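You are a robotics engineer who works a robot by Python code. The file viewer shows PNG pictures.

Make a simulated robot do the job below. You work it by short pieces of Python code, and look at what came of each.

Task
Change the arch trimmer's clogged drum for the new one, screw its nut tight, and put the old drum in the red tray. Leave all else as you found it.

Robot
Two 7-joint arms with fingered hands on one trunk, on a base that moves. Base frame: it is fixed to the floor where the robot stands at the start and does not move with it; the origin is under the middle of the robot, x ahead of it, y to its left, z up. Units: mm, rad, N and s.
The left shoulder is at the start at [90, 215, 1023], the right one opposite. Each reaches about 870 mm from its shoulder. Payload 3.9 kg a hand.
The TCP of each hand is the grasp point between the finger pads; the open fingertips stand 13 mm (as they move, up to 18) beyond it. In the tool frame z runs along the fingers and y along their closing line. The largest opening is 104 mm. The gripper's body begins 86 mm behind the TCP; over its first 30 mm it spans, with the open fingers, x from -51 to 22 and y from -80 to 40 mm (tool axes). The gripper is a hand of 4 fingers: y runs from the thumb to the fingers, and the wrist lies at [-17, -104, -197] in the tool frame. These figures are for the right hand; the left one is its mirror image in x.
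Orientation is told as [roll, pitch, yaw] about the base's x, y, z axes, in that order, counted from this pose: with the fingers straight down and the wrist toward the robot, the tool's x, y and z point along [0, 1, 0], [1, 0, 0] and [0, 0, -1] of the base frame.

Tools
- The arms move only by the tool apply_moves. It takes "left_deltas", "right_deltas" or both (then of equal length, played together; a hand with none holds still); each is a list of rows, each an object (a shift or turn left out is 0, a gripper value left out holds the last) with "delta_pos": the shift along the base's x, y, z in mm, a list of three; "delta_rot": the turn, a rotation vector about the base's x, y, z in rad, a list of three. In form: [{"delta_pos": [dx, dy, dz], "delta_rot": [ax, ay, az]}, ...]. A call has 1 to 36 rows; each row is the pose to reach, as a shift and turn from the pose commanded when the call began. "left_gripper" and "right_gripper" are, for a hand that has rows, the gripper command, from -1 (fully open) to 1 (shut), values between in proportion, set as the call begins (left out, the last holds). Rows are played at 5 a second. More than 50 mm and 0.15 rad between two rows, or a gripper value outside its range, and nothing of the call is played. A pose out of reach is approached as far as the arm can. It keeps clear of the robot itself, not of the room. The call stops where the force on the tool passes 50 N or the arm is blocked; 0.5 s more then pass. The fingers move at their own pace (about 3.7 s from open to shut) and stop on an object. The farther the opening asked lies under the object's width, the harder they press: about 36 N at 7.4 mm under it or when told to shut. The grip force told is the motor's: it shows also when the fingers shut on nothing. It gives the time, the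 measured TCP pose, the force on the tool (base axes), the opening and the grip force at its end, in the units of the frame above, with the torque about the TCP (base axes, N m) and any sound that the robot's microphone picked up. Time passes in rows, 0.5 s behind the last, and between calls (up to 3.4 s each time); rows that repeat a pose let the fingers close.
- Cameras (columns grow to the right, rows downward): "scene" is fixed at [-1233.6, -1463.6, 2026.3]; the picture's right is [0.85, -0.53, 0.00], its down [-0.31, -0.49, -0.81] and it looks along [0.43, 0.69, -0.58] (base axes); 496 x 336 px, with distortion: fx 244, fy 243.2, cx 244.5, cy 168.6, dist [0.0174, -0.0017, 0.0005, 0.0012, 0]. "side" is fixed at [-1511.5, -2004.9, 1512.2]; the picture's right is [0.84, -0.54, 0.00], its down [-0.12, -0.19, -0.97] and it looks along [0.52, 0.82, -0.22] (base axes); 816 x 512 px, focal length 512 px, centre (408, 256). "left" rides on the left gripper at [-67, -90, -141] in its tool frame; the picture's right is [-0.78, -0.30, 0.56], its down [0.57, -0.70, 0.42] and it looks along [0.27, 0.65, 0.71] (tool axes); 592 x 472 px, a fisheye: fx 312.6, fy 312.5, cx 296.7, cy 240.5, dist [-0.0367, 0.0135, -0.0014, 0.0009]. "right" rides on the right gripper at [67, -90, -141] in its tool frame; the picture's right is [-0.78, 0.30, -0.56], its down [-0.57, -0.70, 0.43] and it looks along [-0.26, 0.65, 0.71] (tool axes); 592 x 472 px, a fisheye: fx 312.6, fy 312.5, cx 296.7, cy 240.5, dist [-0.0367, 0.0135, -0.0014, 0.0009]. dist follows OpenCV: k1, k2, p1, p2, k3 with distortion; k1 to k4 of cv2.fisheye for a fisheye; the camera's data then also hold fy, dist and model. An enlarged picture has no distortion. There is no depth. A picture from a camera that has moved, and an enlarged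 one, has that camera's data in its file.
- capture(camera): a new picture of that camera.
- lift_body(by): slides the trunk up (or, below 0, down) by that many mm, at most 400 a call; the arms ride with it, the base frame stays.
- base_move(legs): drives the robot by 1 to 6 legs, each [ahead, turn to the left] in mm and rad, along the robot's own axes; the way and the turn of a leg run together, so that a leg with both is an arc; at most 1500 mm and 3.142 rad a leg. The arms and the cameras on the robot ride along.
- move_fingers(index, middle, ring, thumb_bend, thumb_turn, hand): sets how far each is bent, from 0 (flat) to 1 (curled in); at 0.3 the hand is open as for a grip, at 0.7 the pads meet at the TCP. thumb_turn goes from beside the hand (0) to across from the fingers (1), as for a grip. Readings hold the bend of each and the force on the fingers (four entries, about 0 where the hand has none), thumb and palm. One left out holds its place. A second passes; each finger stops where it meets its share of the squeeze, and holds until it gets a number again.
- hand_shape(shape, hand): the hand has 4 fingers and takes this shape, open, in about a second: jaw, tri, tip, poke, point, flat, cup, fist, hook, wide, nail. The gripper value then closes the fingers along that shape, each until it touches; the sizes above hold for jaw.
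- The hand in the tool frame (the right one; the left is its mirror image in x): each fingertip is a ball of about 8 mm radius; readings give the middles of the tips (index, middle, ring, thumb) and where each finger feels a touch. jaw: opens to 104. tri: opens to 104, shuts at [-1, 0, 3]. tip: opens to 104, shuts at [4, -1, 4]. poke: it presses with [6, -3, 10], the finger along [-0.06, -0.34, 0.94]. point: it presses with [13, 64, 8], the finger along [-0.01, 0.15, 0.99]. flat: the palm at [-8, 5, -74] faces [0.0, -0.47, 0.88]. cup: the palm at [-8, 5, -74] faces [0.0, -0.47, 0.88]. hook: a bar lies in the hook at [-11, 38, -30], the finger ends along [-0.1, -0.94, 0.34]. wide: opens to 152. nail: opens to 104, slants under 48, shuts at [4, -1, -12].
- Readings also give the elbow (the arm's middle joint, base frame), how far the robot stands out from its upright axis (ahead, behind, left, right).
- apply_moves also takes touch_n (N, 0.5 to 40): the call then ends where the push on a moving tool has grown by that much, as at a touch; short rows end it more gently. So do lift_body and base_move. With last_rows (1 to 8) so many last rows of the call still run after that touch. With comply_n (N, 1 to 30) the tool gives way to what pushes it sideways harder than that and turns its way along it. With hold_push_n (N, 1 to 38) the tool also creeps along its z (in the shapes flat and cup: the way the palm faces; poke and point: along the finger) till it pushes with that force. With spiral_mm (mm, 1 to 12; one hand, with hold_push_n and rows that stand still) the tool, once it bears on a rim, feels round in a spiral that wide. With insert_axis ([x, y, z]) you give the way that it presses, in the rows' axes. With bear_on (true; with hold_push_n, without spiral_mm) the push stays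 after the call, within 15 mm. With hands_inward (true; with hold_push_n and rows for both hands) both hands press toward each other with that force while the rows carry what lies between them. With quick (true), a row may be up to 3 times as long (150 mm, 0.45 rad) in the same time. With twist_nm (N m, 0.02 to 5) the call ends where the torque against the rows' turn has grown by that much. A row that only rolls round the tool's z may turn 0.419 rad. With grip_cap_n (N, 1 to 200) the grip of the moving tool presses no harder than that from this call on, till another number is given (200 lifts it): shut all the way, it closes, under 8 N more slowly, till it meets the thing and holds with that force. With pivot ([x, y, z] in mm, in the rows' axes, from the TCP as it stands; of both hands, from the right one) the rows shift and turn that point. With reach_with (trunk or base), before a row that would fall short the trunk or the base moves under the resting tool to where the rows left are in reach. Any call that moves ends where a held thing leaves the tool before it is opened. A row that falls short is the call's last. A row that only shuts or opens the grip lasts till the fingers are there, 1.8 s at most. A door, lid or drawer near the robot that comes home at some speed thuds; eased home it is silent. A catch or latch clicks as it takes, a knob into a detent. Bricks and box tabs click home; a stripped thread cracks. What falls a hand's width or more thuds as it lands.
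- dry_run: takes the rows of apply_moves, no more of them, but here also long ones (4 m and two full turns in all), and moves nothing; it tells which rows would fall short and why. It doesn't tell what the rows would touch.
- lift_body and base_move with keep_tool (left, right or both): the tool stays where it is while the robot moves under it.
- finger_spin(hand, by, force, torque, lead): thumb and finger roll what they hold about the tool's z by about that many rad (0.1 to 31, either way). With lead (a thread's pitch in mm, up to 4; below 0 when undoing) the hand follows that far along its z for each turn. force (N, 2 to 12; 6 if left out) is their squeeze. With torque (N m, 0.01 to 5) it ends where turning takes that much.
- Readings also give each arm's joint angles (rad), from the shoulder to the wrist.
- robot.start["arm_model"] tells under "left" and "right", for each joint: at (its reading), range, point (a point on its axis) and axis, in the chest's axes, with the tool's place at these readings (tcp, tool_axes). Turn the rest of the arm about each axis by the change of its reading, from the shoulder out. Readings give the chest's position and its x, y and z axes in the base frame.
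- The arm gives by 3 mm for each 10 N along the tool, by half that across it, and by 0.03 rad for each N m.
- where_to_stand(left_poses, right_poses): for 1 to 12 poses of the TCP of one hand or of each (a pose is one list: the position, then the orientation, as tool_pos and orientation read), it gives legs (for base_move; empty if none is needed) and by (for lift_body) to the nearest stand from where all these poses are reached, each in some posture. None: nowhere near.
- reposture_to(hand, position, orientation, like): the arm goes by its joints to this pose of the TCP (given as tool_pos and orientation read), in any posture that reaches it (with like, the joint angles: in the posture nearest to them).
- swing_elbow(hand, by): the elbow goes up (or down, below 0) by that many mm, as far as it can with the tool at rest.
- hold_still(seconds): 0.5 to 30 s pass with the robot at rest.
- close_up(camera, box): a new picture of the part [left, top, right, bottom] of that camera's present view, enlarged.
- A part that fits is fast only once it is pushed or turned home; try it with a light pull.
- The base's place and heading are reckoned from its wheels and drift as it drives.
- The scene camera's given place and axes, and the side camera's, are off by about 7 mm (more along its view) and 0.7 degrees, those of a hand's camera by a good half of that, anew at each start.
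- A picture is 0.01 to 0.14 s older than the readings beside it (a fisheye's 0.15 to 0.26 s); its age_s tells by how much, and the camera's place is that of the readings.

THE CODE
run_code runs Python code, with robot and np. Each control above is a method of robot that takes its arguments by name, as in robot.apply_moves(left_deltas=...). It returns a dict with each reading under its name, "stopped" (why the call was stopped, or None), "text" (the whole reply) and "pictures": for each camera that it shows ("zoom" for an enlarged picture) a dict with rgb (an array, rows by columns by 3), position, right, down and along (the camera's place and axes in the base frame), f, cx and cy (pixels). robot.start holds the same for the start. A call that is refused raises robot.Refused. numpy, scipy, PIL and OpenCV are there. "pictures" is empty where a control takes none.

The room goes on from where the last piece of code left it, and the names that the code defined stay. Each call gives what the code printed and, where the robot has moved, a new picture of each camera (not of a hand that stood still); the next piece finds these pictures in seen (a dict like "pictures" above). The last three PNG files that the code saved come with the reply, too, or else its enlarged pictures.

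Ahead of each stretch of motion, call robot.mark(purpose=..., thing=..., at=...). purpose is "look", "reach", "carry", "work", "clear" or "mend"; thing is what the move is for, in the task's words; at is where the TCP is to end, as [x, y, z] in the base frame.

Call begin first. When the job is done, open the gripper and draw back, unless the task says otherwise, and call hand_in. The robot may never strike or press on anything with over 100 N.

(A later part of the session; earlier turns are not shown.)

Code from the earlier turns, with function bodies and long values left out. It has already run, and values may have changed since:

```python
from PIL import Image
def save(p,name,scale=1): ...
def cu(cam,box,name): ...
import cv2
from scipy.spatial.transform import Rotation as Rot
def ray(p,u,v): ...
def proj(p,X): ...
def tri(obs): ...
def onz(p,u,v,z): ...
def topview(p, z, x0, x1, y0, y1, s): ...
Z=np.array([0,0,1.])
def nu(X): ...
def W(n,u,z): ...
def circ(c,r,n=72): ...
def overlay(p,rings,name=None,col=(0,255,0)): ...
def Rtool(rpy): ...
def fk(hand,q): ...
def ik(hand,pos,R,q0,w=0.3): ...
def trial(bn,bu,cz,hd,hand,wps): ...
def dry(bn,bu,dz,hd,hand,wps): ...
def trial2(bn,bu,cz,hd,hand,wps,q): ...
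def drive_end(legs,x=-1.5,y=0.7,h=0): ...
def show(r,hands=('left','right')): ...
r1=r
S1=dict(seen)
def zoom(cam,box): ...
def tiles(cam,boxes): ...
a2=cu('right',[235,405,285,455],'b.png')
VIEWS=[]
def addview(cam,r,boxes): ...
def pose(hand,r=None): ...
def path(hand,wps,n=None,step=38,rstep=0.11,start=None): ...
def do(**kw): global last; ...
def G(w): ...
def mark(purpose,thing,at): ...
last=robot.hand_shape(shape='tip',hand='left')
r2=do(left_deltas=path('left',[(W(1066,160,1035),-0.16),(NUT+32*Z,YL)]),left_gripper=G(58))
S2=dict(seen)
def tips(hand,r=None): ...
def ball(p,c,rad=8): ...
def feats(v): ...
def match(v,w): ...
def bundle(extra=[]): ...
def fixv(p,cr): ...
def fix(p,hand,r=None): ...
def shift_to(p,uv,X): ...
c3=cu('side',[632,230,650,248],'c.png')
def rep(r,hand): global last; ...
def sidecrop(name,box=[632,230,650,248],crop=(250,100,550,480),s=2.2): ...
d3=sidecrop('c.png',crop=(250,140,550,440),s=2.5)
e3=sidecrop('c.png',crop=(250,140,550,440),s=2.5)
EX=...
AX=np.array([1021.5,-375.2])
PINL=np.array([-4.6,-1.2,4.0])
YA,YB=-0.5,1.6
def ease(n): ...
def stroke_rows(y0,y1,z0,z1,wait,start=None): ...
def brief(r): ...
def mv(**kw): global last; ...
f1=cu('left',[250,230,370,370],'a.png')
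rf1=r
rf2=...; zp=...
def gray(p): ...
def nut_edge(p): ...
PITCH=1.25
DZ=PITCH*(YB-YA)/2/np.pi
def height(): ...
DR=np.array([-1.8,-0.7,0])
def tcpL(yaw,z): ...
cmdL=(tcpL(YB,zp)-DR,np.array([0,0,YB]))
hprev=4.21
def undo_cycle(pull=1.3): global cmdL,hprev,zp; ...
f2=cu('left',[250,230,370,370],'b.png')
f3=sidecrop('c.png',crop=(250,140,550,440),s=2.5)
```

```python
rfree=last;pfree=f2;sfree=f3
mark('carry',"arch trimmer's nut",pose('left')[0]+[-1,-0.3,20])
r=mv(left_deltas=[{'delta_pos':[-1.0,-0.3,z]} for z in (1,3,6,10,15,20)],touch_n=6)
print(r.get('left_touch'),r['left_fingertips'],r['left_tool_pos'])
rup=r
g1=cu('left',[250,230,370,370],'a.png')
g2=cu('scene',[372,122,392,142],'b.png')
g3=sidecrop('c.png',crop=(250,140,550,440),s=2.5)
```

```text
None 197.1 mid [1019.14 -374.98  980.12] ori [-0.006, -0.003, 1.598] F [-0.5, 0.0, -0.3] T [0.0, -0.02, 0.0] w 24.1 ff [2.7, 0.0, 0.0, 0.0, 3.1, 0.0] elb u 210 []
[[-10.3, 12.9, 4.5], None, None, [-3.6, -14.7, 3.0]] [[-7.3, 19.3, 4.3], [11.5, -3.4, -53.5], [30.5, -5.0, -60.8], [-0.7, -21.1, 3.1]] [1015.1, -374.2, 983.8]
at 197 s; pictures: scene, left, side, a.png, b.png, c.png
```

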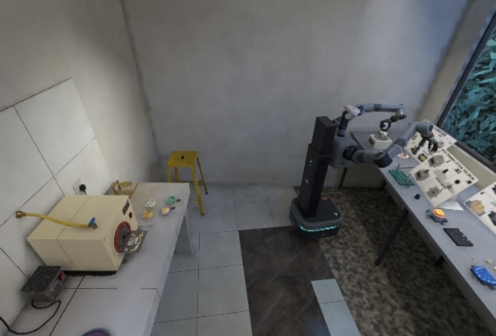

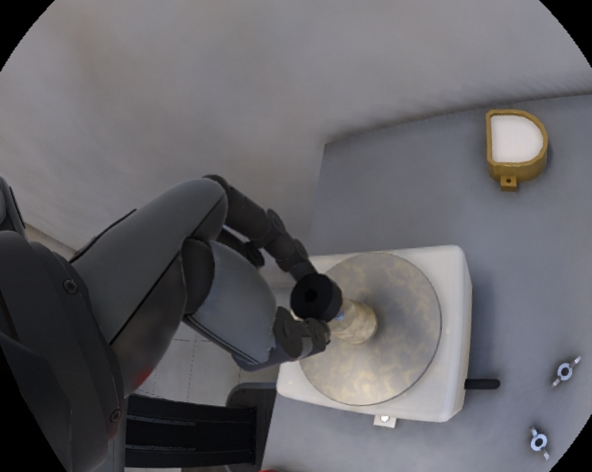

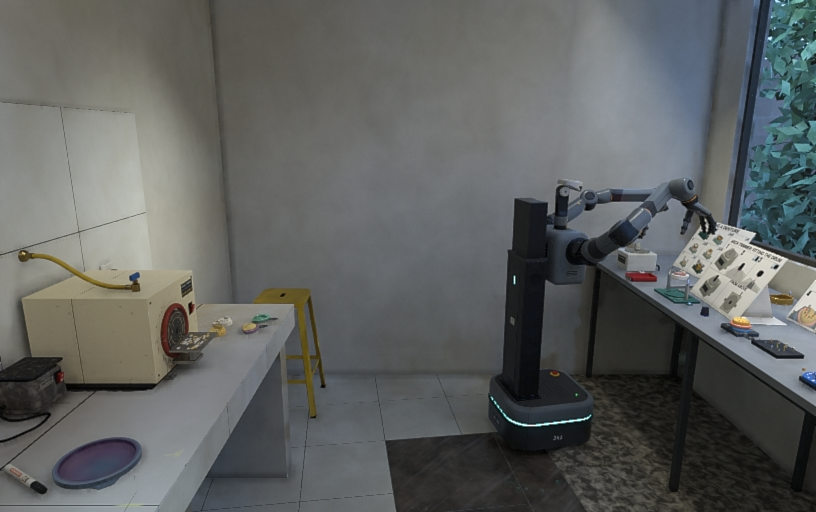

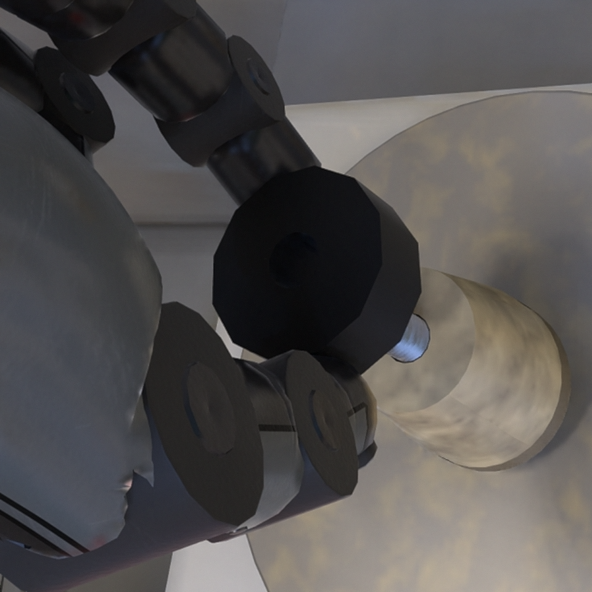

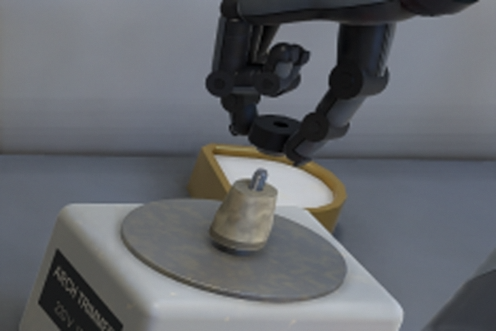

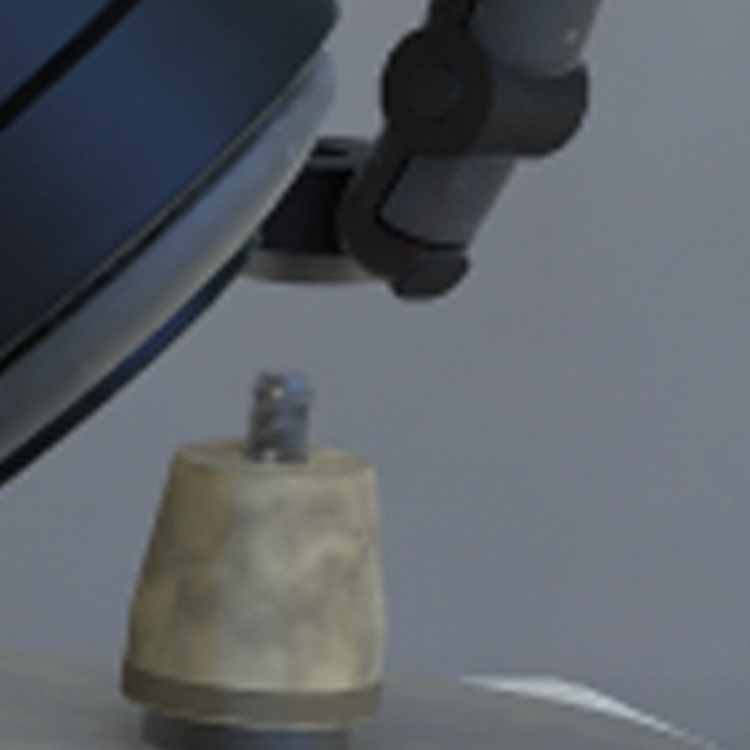

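```python
YR=0.35
HOV=np.r_[AX,985]
mark('reach','clogged drum',HOV)
r=robot.hand_shape(shape='tri',hand='right');last=r
print(r['right_fingertips'],r['left_touch'],r['left_finger forces'],r['left_fingertips'],r['time'])
h1=cu('left',[250,230,370,370],'a.png')
def bright(p,g=0.5): return (255*(p['rgb']/255.)**g).astype(np.uint8)
Image.fromarray(np.hstack([bright(p)[120:480,150:510] for p in (pfree,g1,h1)])).resize((1620,540),Image.BICUBIC).save('a.png')
# bench height from the card's lower corner
print(tri([(fix(S1['left'],'left',r1),263,273),(fix(S2['left'],'left',r2),339,184)]))
pl_=fix(seen['left'],'left',rup)
print('flask',[nu(onz(pl_,*q,803)) for q in [(492,180),(540,165),(510,190)]],'bench corner',nu(onz(pl_,326,143,803)),'edge',nu(onz(pl_,275,440,803)),'trimmer top',[nu(onz(pl_,*q,895)) for q in [(462,248),(465,412),(280,390)]])
PARK=W(975,385,836)
lp=path('left',[(W(1035,300,992),0.8),(W(985,378,940),0.1),(PARK,-0.2)],n=20)
rp=path('right',[(W(1030,-40,1065),0.05),(W(1060,180,1015),0.33),(HOV,YR)],n=25)
lp=lp+[lp[-1]]*5
print(robot.dry_run(left_deltas=lp,right_deltas=rp)['text'])
```

```text
[[11.5, 58.5, 2.5], [-10.7, 59.5, 3.5], [-29.9, -7.0, -51.7], [0.3, -59.9, 0.0]] [[-10.2, 13.2, 3.4], None, None, [-3.7, -14.7, 3.4]] [2.6, 0.0, 0.0, 0.1, 3.1, 0.0] [[-7.3, 19.3, 4.3], [11.5, -3.4, -53.5], [30.5, -5.0, -60.8], [-0.7, -21.1, 3.1]] 198.0
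(array([1274.53, -448.4 ,  791.63]), [0.5, 0.5])
flask [array([1187.48,  405.88,  803.  ]), array([1257.42,  418.03,  803.  ]), array([1208.  ,  387.67,  803.  ])] bench corner [931.33 543.64 803.  ] edge [931.31  78.29 803.  ] trimmer top [array([1146.47,  277.67,  895.  ]), array([1153.15,  151.57,  895.  ]), array([992.8 , 152.35, 895.  ])]
every row is in reach
left fingertips at the last pose, as now bent (base frame): [[1049.0, -193.0, 832.0], [1031.0, -170.0, 890.0], [1032.0, -151.0, 897.0], [1011.0, -178.0, 833.0]]
right fingertips at the last pose, as now bent (base frame): [[1072.0, -344.0, 982.0], [1081.0, -365.0, 981.0], [1025.0, -406.0, 1037.0], [965.0, -396.0, 984.0]]
at 198 s; pictures: scene, side, a.png
```

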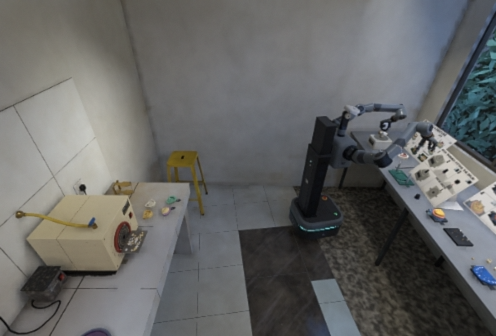

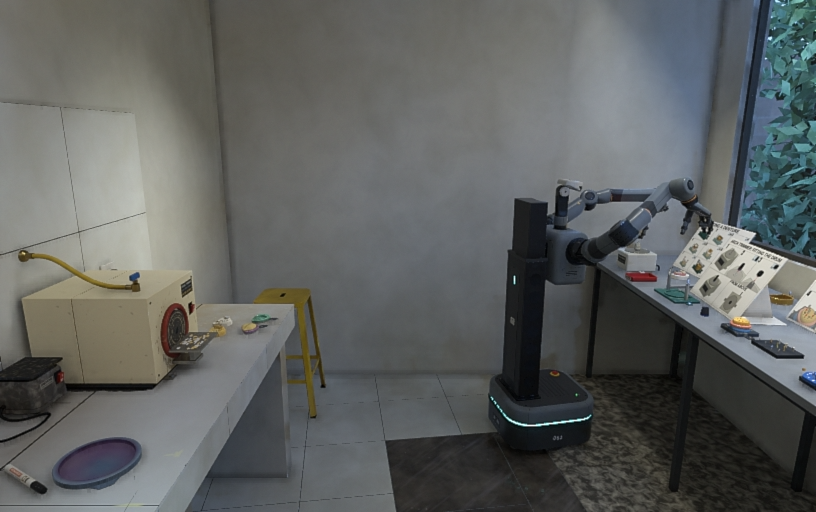

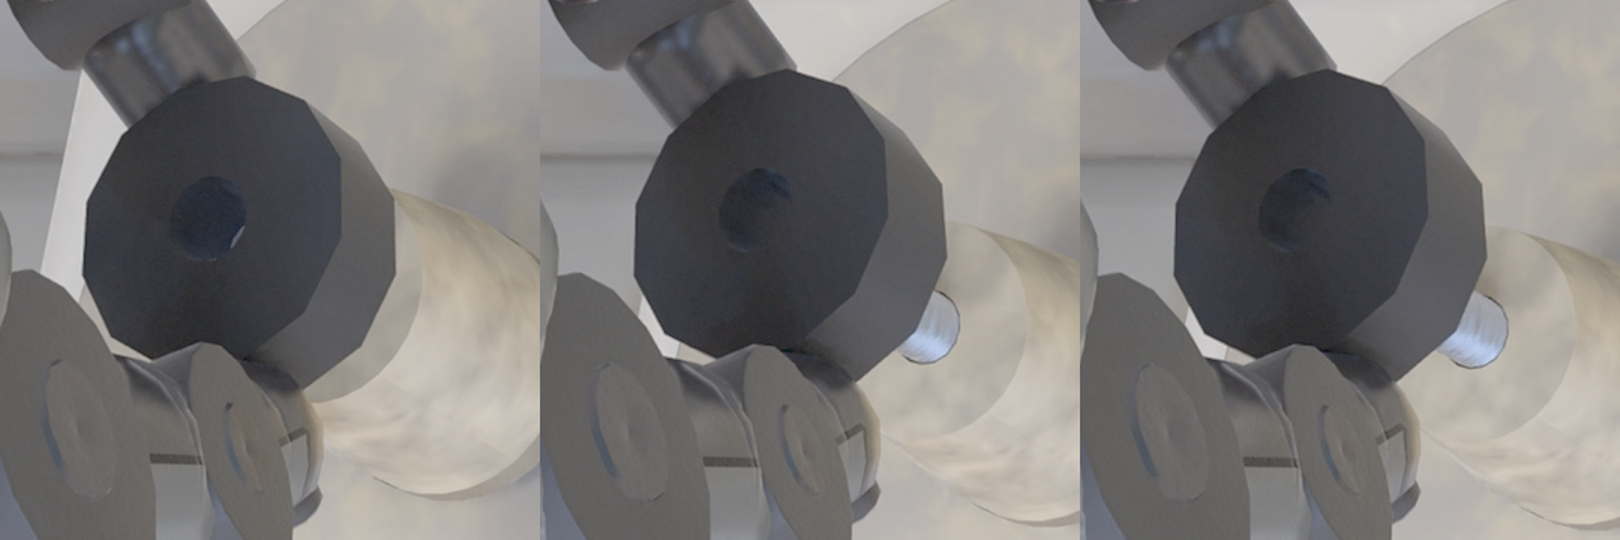

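```python
addview('left',last,[[x,y,x+130,y+130] for x,y in [(450,90),(462,340),(340,240),(340,340)]])
PARK=W(1005,385,830)
lp=path('left',[(W(1042,300,992),0.8),(W(1010,378,940),0.1),(PARK,-0.2)],n=21)
rp=path('right',[(W(1030,-40,1065),0.05),(W(1060,180,1015),0.33),(HOV,YR)],n=26)
lp=lp+[lp[-1]]*5
mark('reach','clogged drum',HOV)
r6=do(left_deltas=lp,right_deltas=rp,right_gripper=G(52))
print(r6['right_fingertips'],r6['right_joint angles'],nu(r6['left_elbow']),nu(r6['right_elbow']),r6.get('left_touch'))
i1=cu('right',[200,240,330,380],'a.png')
i2=cu('left',[250,230,370,370],'b.png')
i3=sidecrop('c.png',crop=(230,140,560,480),s=2.5)
```

```text
stopped: None | t 203.7
left pos [1057.6, -198.5, 829.1] ori [0.004, 0.003, -0.195] F [0.0, -0.2, 0.2] T [0.01, 0.0, 0.01] w 24.6 ff [3.1, 0.0, 0.1, 0.0, 3.5, 0.1]
right pos [1021.7, -375.3, 985.7] ori [-0.001, 0.001, 0.349] F [-0.2, -0.8, 0.3] T [-0.02, 0.04, 0.0] w 50.9 ff [0.1, 0.1, 0.1, 0.0, 0.0, 0.0]
  > left joints allow a turn about the tool's z of: [0.175, -1.571]
  > right joints allow a turn about the tool's z of: [1.047, -0.873]
[[10.4, 34.6, 4.2], [-10.6, 33.0, 2.8], [-30.0, -7.0, -53.9], [0.1, -34.5, 2.6]] [1.688, 0.284, -0.976, 1.201, 1.23, -1.328, 0.55] [ 577.53  406.05 1126.6 ] [ 894.39 -184.99 1058.6 ] [[-9.5, 12.1, 3.7], None, None, [-3.2, -15.3, 2.6]]
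at 204 s; pictures: scene, right, left, side, a.png, b.png, c.png
```

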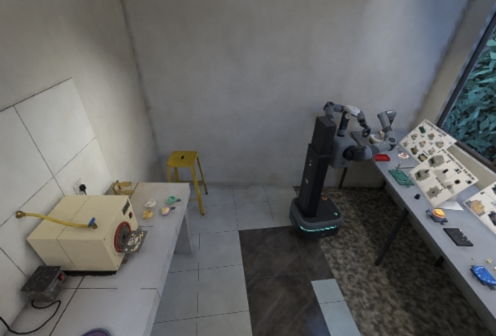

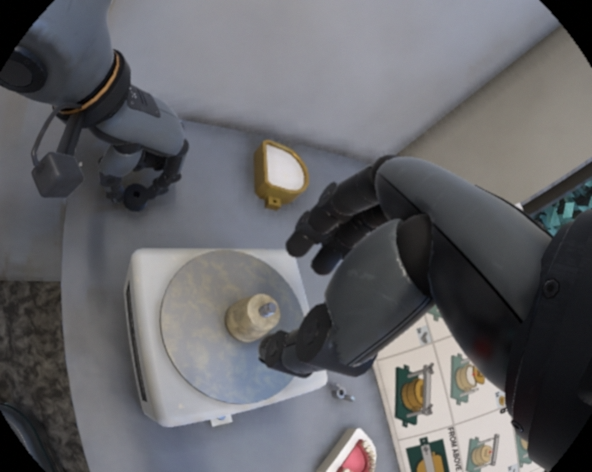

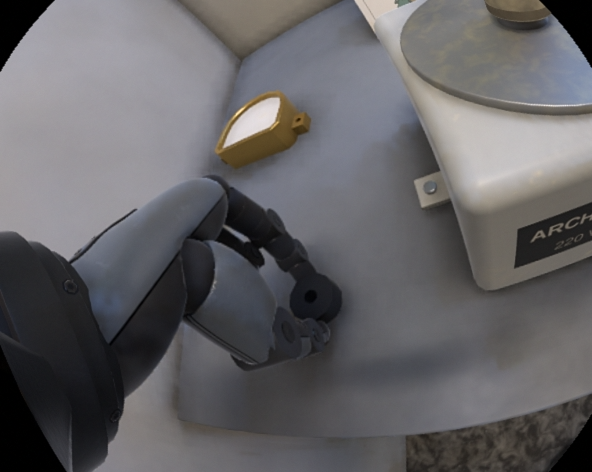

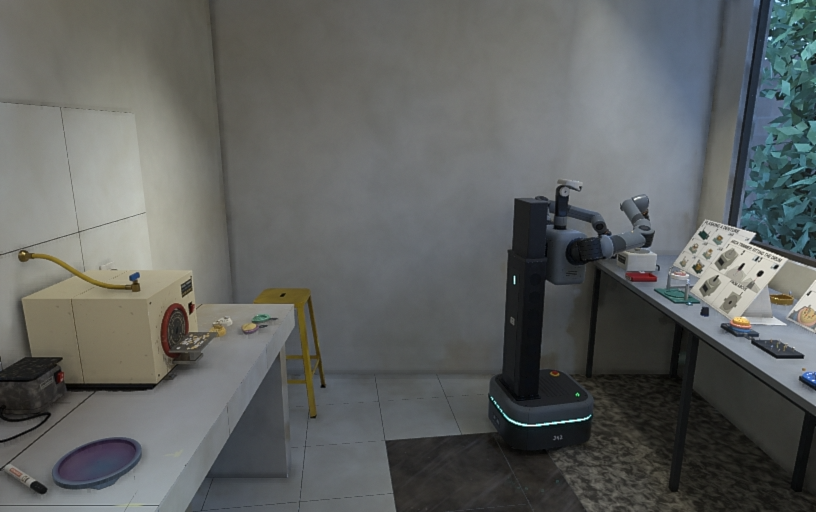

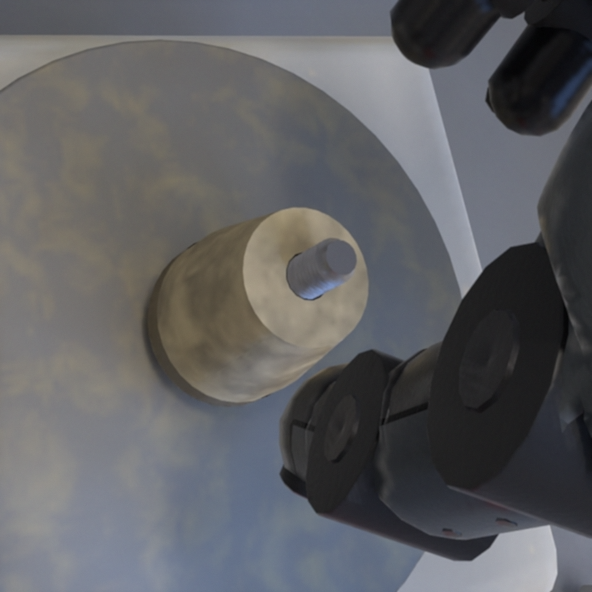

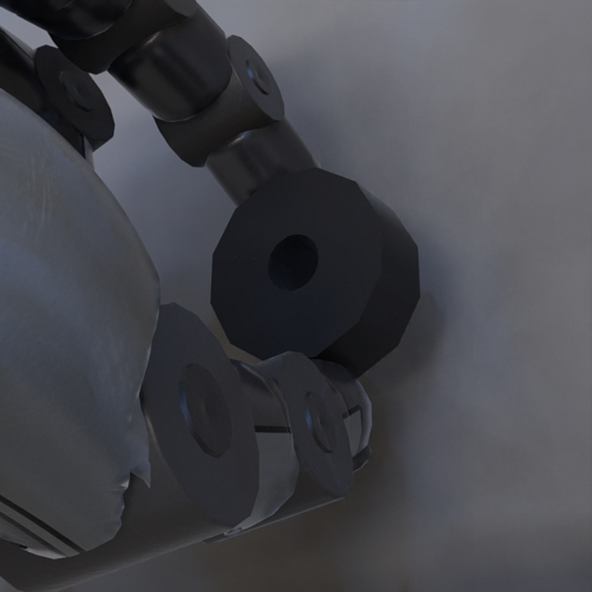

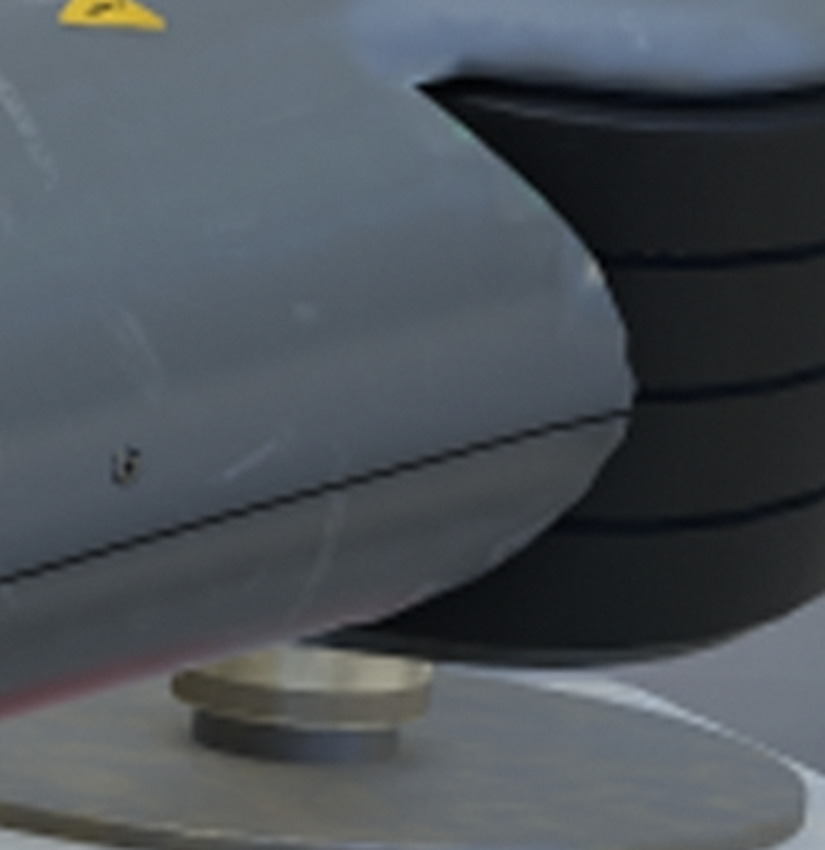

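```python
S6=dict(seen)
addview('right',r6,[[x,y,x+130,y+130] for x,y in [(220,110),(150,240),(150,320),(300,340),(390,330)]])
addview('left',r6,[[x,y,x+130,y+130] for x,y in [(200,60),(350,0),(440,0)]])
print([v['cam'] for v in VIEWS])
ft=r6['right_fingertips']
EX+=[(6,ray(i1,431,29)[1],ft[0],0.8),(6,ray(i1,529,94)[1],ft[1],0.8),(6,ray(i1,338,432)[1],ft[3],1.5)]
CAL,cr=bundle(EX);print(CAL[12:].reshape(-1,6)*[1,1,1,1000,1000,1000])
p=fix(i1,'right',r6)
for z in (943.5,940): print(onz(p,306,278,z))
D=onz(p,306,278,941);t6=tips('right')
overlay(p,[ball(p,t6[0]),ball(p,t6[1]),ball(p,t6[3]),circ(D,12.7),circ(D-36*Z,16.3),circ(D+10.5*Z,3.3)],'a.png')
seat0=cu('left',[480,0,560,45],'b.png')
j3=cu('scene',[372,122,392,142],'c.png')
```

```text
['left', 'right', 'left', 'left', 'left', 'left', 'right', 'left']
left [ 1.35 -4.11 -7.97] [-0.19 -0.14  0.91] sd [0.35 0.41 0.63] | right [-0.75 -1.29 -0.44] [0.02 0.05 0.69] sd [0.46 0.56 0.7 ] med res 0.32936885033563934
[[ 1.52  0.04 -1.06 -0.57  1.7   1.4 ]
 [ 0.13  0.01 -0.08  0.33  3.27  0.46]
 [-1.16  0.41  2.01 -1.25 -4.26 -1.88]
 [-0.55 -0.47 -0.31 -1.   -3.12 -1.6 ]
 [ 0.45  0.   -0.12 -2.22  2.55 -3.09]
 [ 0.03  0.33  0.03 -0.56  0.16  0.94]
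 [-0.56  0.06 -0.36  1.99 -2.41 -2.66]
 [ 0.15 -0.38 -0.11  0.98  1.48  0.71]]
[1022.55 -374.34  943.5 ]
[1024.67 -374.94  940.  ]
at 204 s; pictures: a.png, b.png, c.png
```

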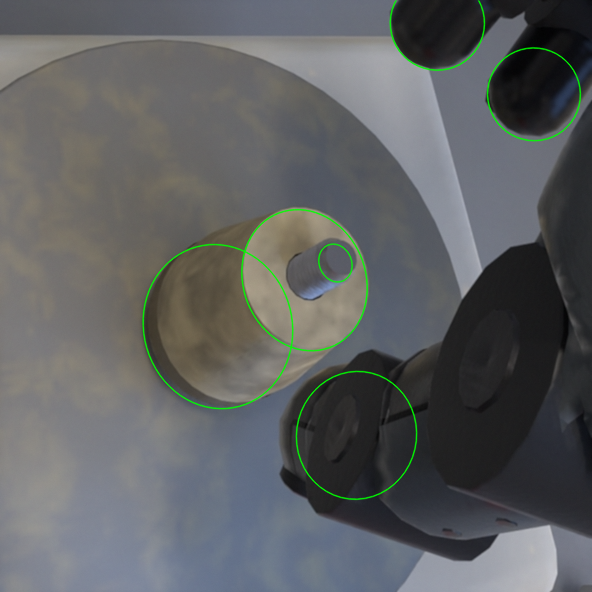

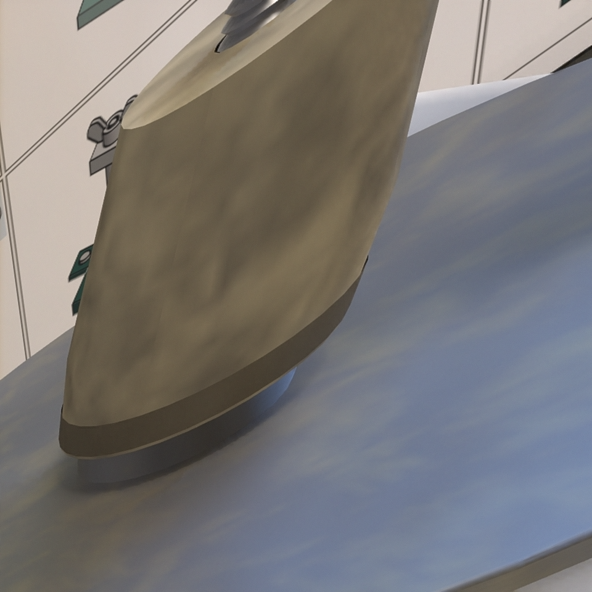

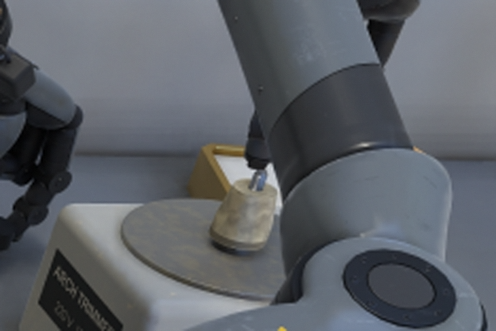

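```python
PINR=np.array([-0.3,1.0,3.3])
AXR=np.array([1022.8,-374.5])
tg=np.r_[AXR,922.5]-Rtool([0,0,YR])@PINR
mark('reach','clogged drum',tg)
r=do(right_deltas=path('right',[(tg+[0,0,40],YR),(tg,YR)],n=6))
if r['stopped'] is None and np.linalg.norm(r['right_force'])<3:
    r7=do(right_deltas=[{'delta_pos':[0,0,0]}],right_gripper=1,grip_cap_n=10)
    print(r7['right_fingertips'],r7.get('right_touch'))
k1=cu('right',[220,220,350,380],'a.png')
k2=cu('left',[480,0,560,45],'b.png')
```

```text
stopped: None | t 205.3
right pos [1021.6, -375.1, 925.1] ori [-0.001, 0.0, 0.349] F [-0.8, -0.2, 0.8] T [0.01, 0.02, 0.01] w 50.9 ff [0.0, 0.0, 0.0, 0.0, 0.0, 0.0]
  > right joints allow a turn about the tool's z of: [1.222, -0.873]
stopped: None | t 207.2
right pos [1021.4, -374.9, 925.2] ori [0.001, 0.002, 0.35] F [0.3, 0.5, 0.0] T [-0.01, 0.03, -0.02] w 24.5 ff [4.3, 2.7, 0.0, 0.0, 6.8, 0.0]
  > right joints allow a turn about the tool's z of: [1.222, -0.873]
[[8.2, 18.1, 3.3], [-11.2, 19.1, 4.5], [-29.6, -7.5, -59.6], [0.2, -22.6, 3.4]] [[6.5, 12.8, 3.8], [-8.2, 12.8, 4.0], None, [0.0, -17.0, 3.1]]
at 207 s; pictures: scene, right, side, a.png, b.png
```

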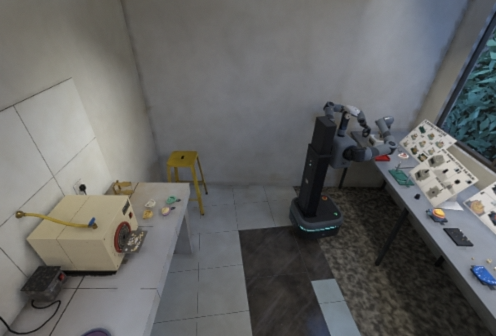

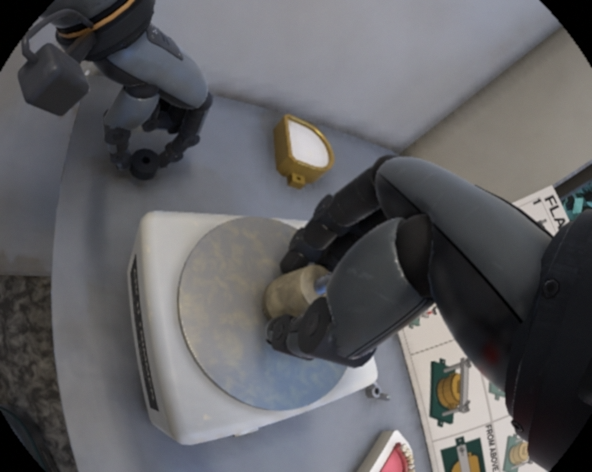

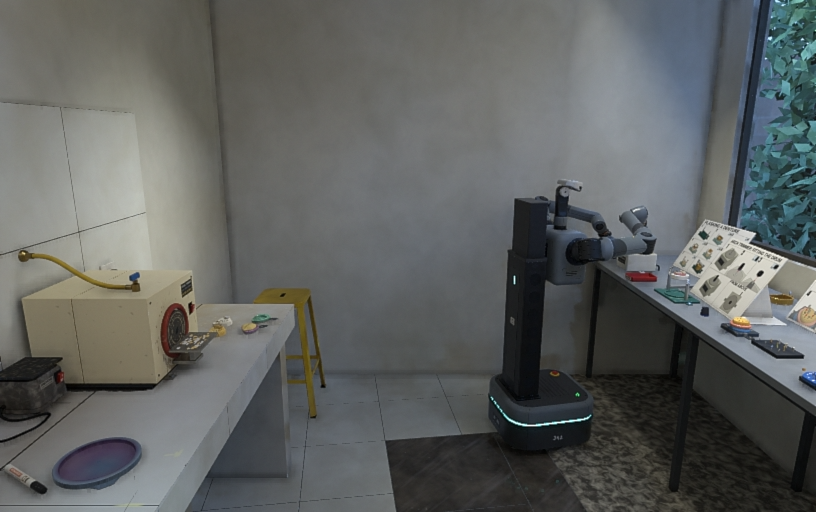

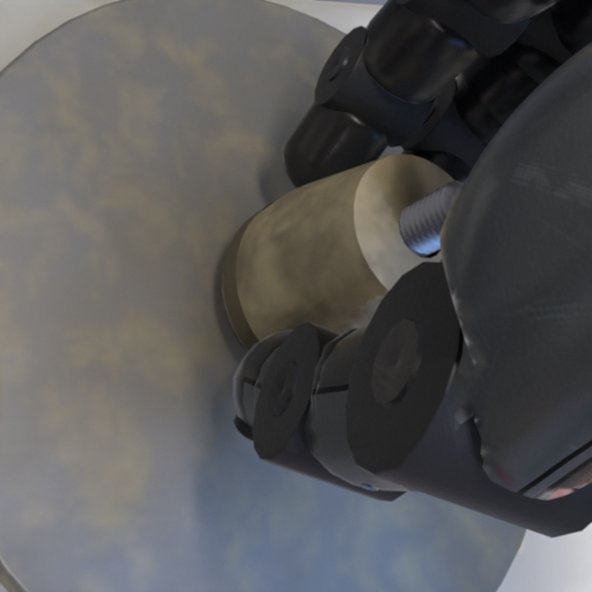

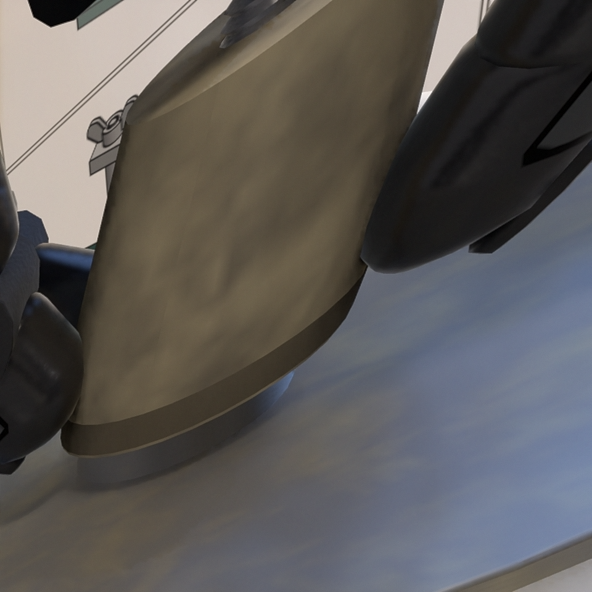

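```python
mark('work','clogged drum',tg+[0,0,58])
r8=do(right_deltas=[{'delta_pos':[0,0,z]} for z in (2,6,12,20,30,40,50,58)],touch_n=10)
print(r8['right_fingertips'],r8.get('right_touch'))
l1=cu('right',[190,220,350,380],'a.png')
l2=cu('left',[480,0,560,45],'b.png')
l3=cu('scene',[372,120,394,142],'c.png')
pt=fix(S1['left'],'left',r1)
for z in (800,822): print([nu(onz(pt,*q,z)).round() for q in [(431,361),(495,336),(523,435),(453,458)]])
print('tray corner',nu(tri([(pt,495,338),(fix(S1['right'],'right',r1),53,192)])[0]),'bar hole',tri([(pt,495,201),(fix(S1['right'],'right',r1),157,174)]),tri([(pt,556,291),(fix(S1['right'],'right',r1),96,228)]))
```

```text
stopped: None | t 210.2
right pos [1022.4, -374.7, 982.9] ori [0.001, 0.0, 0.35] F [-0.6, 0.0, -0.5] T [0.0, 0.01, 0.01] w 23.6 ff [5.5, 4.2, 0.1, 0.0, 9.5, 0.0]
  > right joints allow a turn about the tool's z of: [1.047, -0.873]
[[8.2, 18.1, 3.3], [-11.3, 17.9, 4.0], [-30.1, -3.9, -63.1], [0.2, -22.6, 3.4]] [[6.5, 12.8, 4.8], [-8.0, 12.7, 3.8], None, [0.4, -17.0, 2.7]]
[array([1061.,   32.,  800.]), array([1057.,  -59.,  800.]), array([919., -56., 800.]), array([923.,  36., 800.])]
[array([1057.,   29.,  822.]), array([1054.,  -57.,  822.]), array([923., -54., 822.]), array([927.,  33., 822.])]
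tray corner [1053.49  -57.25  807.84] bar hole (array([ 971.46, -764.81,  808.9 ]), [0.6, 0.6]) (array([ 830.17, -694.33,  809.97]), [2.0, 2.0])
at 210 s; pictures: scene, right, side, a.png, b.png, c.png
```

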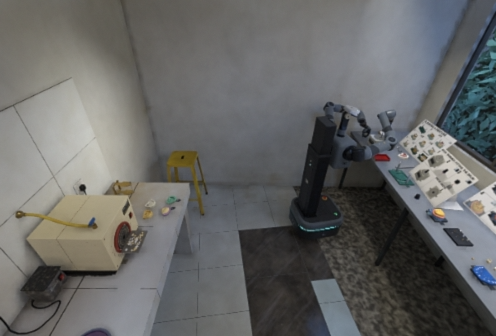

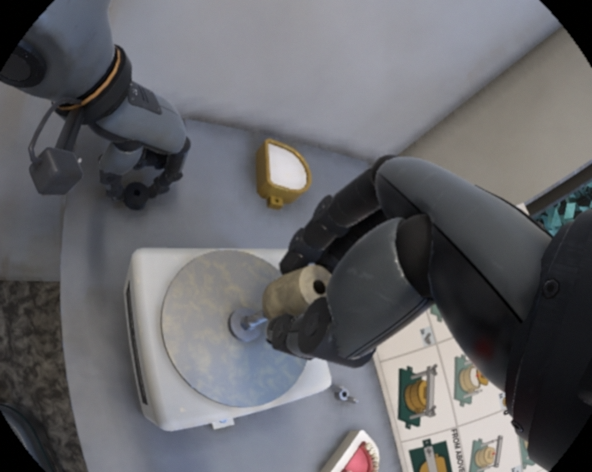

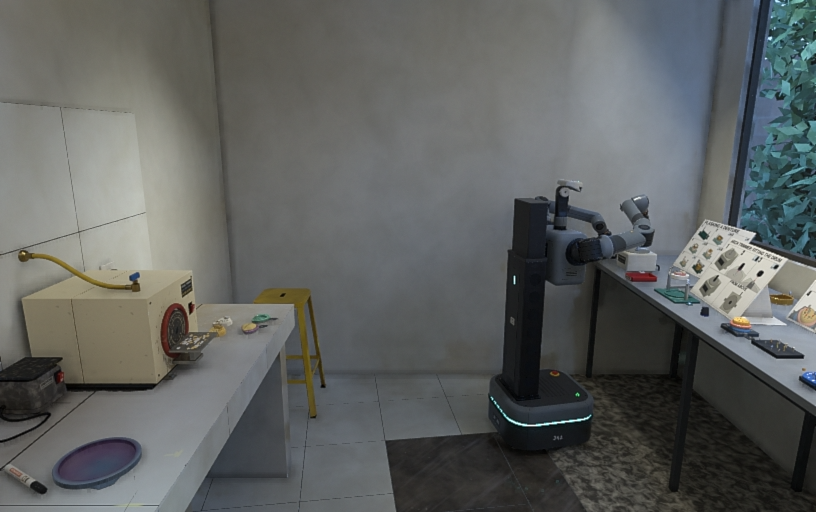

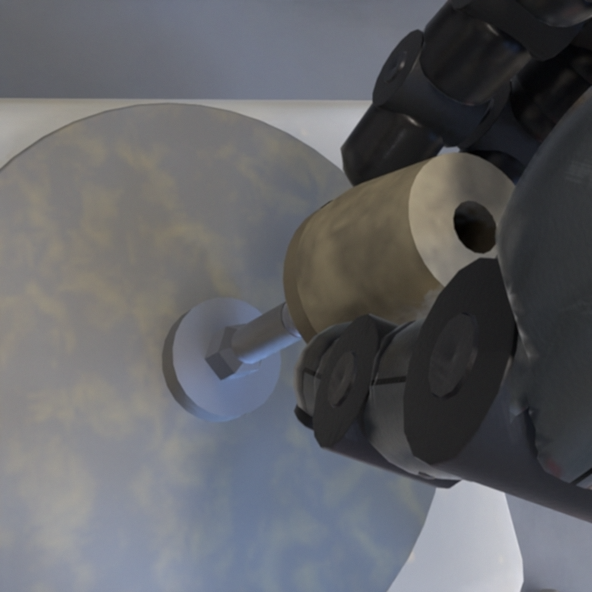

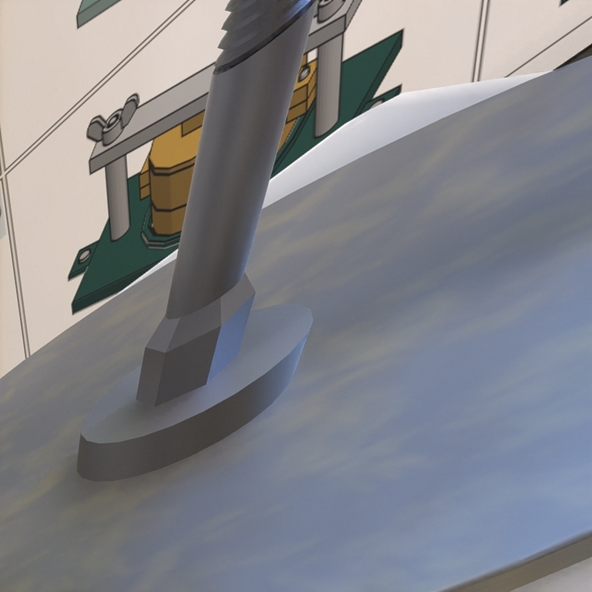

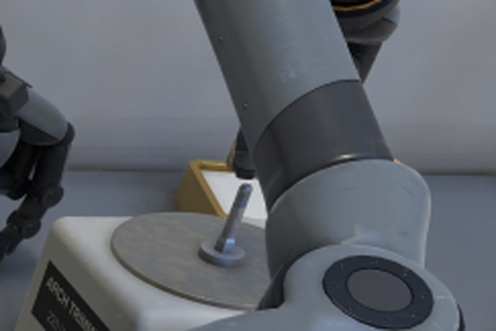

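```python
YT=-0.12
TR=W(990,-12,823)
rp=path('right',[(W(1045,140,985),0.25),(W(995,0,925),YT+0.03),(W(990,-12,842),YT)])
print(robot.dry_run(right_deltas=rp)['text'])
mark('carry','clogged drum',TR)
r=do(right_deltas=rp)
if r['stopped'] is None:
    r9=do(right_deltas=[{'delta_pos':[0,0,-2.5*i]} for i in range(1,15)],touch_n=2.5)
print(last['right_joint angles'],nu(last['right_elbow']),last.get('right_touch'),last['left_finger forces'])
m1=cu('right',[190,220,350,380],'a.png')
m2=cu('side',[622,255,662,290],'b.png')
```

```text
every row is in reach
right fingertips at the last pose, as now bent (base frame): [[855.0, -522.0, 838.0], [853.0, -541.0, 838.0], [829.0, -557.0, 906.0], [814.0, -525.0, 839.0]]
stopped: None | t 213.1
right pos [836.1, -526.4, 841.0] ori [0.003, -0.002, -0.116] F [0.6, 0.3, -0.7] T [0.01, 0.03, 0.0] w 23.6 ff [5.5, 4.2, 0.0, 0.0, 9.5, 0.0]
  > right joints allow a turn about the tool's z of: [1.745, -4.189]
stopped: stopped in row 11 (right hand): the force on the tool changed by as much as was asked; the commanded pose now lies on the row's line, as far along as the tool got | t 215.8
right pos [836.3, -528.6, 817.9] ori [0.003, -0.002, -0.116] F [-0.1, 0.4, 1.0] T [0.03, 0.0, -0.02] w 23.6 ff [5.7, 4.3, 0.1, 0.0, 9.8, 0.0]
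  > right joints allow a turn about the tool's z of: [1.745, -4.189]
  > stopped in row 11 (right hand): the force on the tool changed by as much as was asked; the commanded pose now lies on the row's line, as far along as the tool got
[1.091, 0.953, -1.087, 2.309, 0.785, -1.468, 1.304] [ 874.24 -420.92  956.8 ] [[5.7, 12.5, 4.3], [-8.5, 12.0, 4.1], None, [0.5, -16.4, 3.1]] [3.0, 0.0, 0.0, 0.0, 3.2, 0.1]
at 216 s; pictures: scene, right, side, a.png, b.png
```

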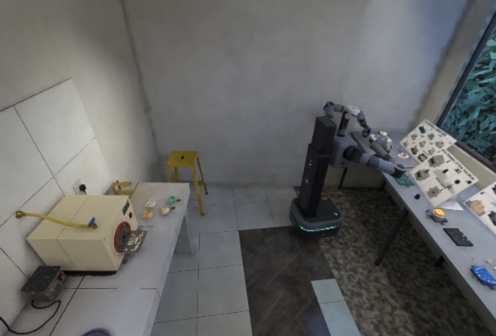

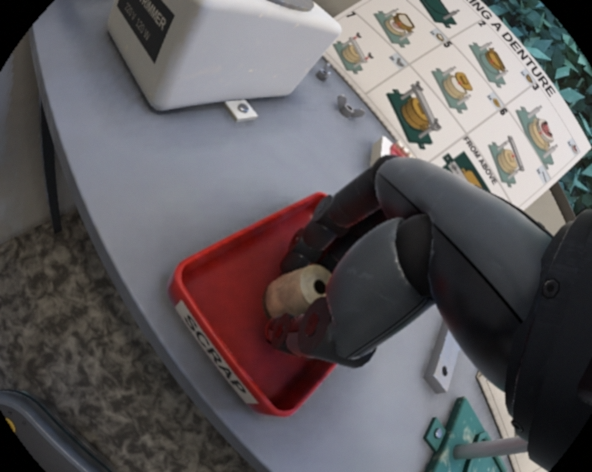

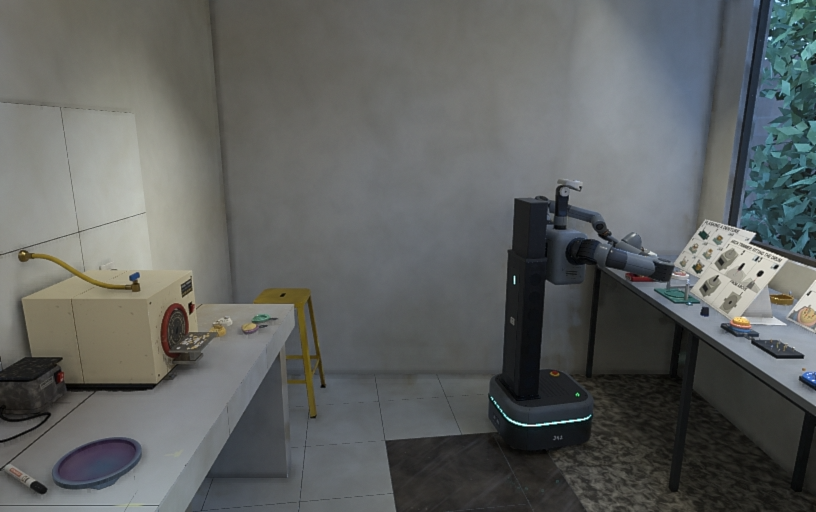

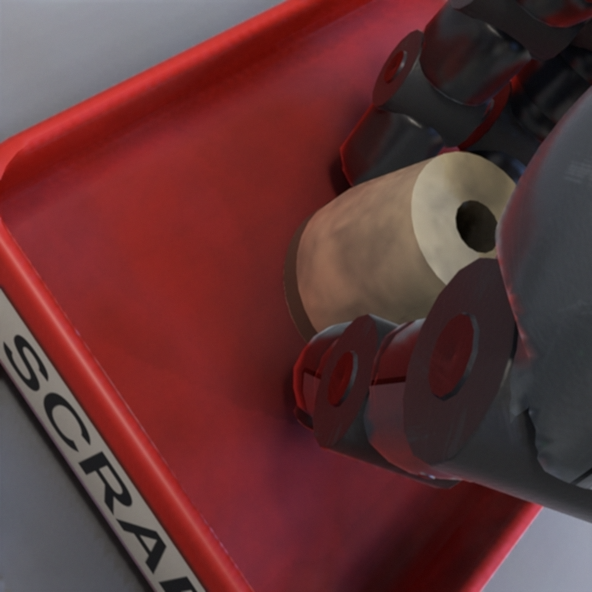

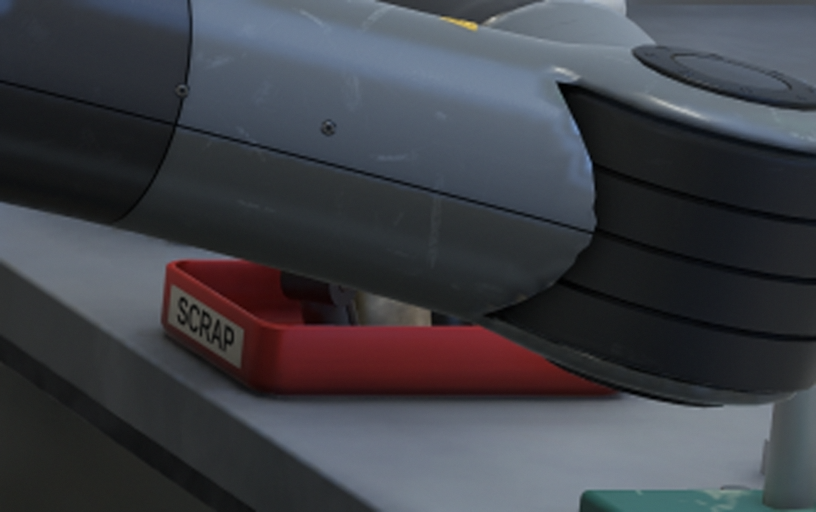

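```python
pr=fix(S1['right'],'right',r1)
for b,t in [((99,279),(100,250)),((174,358),(193,351))]:
    B=onz(pr,*b,808);o,d=ray(pr,*t);s=((B-o)[:2]@d[:2])/(d[:2]@d[:2]);print('post',nu(B),nu(o+s*d))
pa=fix(a2,'right',r1)
for z in (828,832,836): print(onz(pa,364,286,z),nu(onz(pa,364,286,z)))
ND=onz(pa,364,286,832);YN=-0.35
HN=np.r_[ND[:2],872]
p0,o0=pose('right')
wps=[(p0+[0,0,45],YT),(W(965,-110,945),YT-0.03),(W(960,-430,960),-0.28),(W(nu(ND)[0]-8,nu(ND)[1]+4,925),YN),(HN,YN)]
rp=[{'delta_pos':[0,0,0]}]*3+path('right',wps)
print(len(rp),robot.dry_run(right_deltas=rp)['text'])
Rc=np.array(last['chest axes']).T;cp=np.array(last['chest position']);q=np.array(last['right_joint angles'])
for row in rp[2::2]:
    R=Rot.from_rotvec(row.get('delta_rot',[0,0,0])).as_matrix()@Rtool(o0);P=p0+row['delta_pos']
    q,e,mg=ik('right',Rc.T@(P-cp),Rc.T@R,q);pts=fk('right',q)[2]@Rc.T+cp
    print(nu(P).round(),'elbow',nu(pts[3]).round(),'fore',nu(pts[4]).round(),q,round(e,1))
```

```text
post [1022.69 -221.97  808.  ] [1023.16 -222.42  911.56]
post [1016.57 -378.54  808.  ] [1015.93 -379.83  909.34]
[ 569.2  -996.03  828.  ] [1005.87 -551.62  828.  ]
[ 569.58 -993.85  832.  ] [1005.05 -549.57  832.  ]
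[ 569.95 -991.67  836.  ] [1004.23 -547.52  836.  ]
28 right hand would fall short: row 12, 13, 14, 15, 16, 17, 18, 19, 20, 21, 22, 23 (row 12: joint 4, 6 at its end (1 is at the shoulder); short by 10.0 mm and 0.0 rad; another posture of the arm reaches the last pose; with reach_with the robot looks for a place from which the rows are in reach)
right fingertips at the last pose, as now bent (base frame): [[589.0, -992.0, 868.0], [583.0, -1010.0, 869.0], [556.0, -1020.0, 937.0], [548.0, -985.0, 870.0]]
[989. -14. 818.] elbow [ 874. -419.  960.] fore [ 887. -307.  962.] [ 1.09  0.96 -1.09  2.31  0.79 -1.46  1.3 ] 0.0
[989. -14. 852.] elbow [ 879. -417.  980.] fore [ 890. -305.  990.] [ 1.16  0.98 -1.04  2.32  0.89 -1.5   1.3 ] 0.0
[986. -23. 890.] elbow [ 877. -424. 1004.] fore [ 888. -312. 1021.] [ 1.23  1.03 -0.98  2.34  1.02 -1.53  1.29] 0.0
[974. -68. 929.] elbow [ 852. -462. 1027.] fore [ 866. -353. 1052.] [ 1.21  1.2  -0.82  2.44  1.19 -1.54  1.25] 0.0
[ 963. -123.  946.] elbow [ 829. -487.  978.] fore [ 846. -386. 1026.] [ 0.9   1.19 -0.42  2.51  1.23 -1.7   1.13] 0.1
[ 955. -183.  952.] elbow [ 821. -462.  891.] fore [ 843. -384.  969.] [ 0.66  0.92 -0.07  2.51  1.14 -2.01  0.9 ] 11.6
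[ 950. -252.  956.] elbow [ 779. -497.  882.] fore [ 814. -432.  968.] [ 0.46  0.99  0.23  2.51  1.26 -2.01  0.75] 17.0
[ 948. -323.  958.] elbow [ 631. -583.  982.] fore [ 703. -515. 1038.] [-0.38  1.42  0.93  2.51  1.58 -1.48  0.64] 0.2
[ 953. -391.  960.] elbow [ 603. -582.  961.] fore [ 685. -536. 1024.] [-0.48  1.31  1.05  2.42  1.58 -1.52  0.45] 0.0
[ 965. -452.  959.] elbow [ 591. -582.  955.] fore [ 680. -554. 1020.] [-0.53  1.28  1.08  2.28  1.57 -1.53  0.3 ] 0.0
[ 985. -514.  945.] elbow [ 589. -581.  954.] fore [ 685. -573. 1014.] [-0.54  1.28  1.05  2.11  1.54 -1.49  0.16] 0.0
[ 997. -546.  925.] elbow [ 589. -581.  950.] fore [ 689. -582. 1004.] [-0.53  1.27  0.99  2.03  1.51 -1.44  0.08] 0.0
[1003. -550.  890.] elbow [ 584. -578.  937.] fore [ 688. -581.  983.] [-0.53  1.22  0.91  2.03  1.45 -1.38  0.06] 0.0
at 216 s; pictures: scene, side
```

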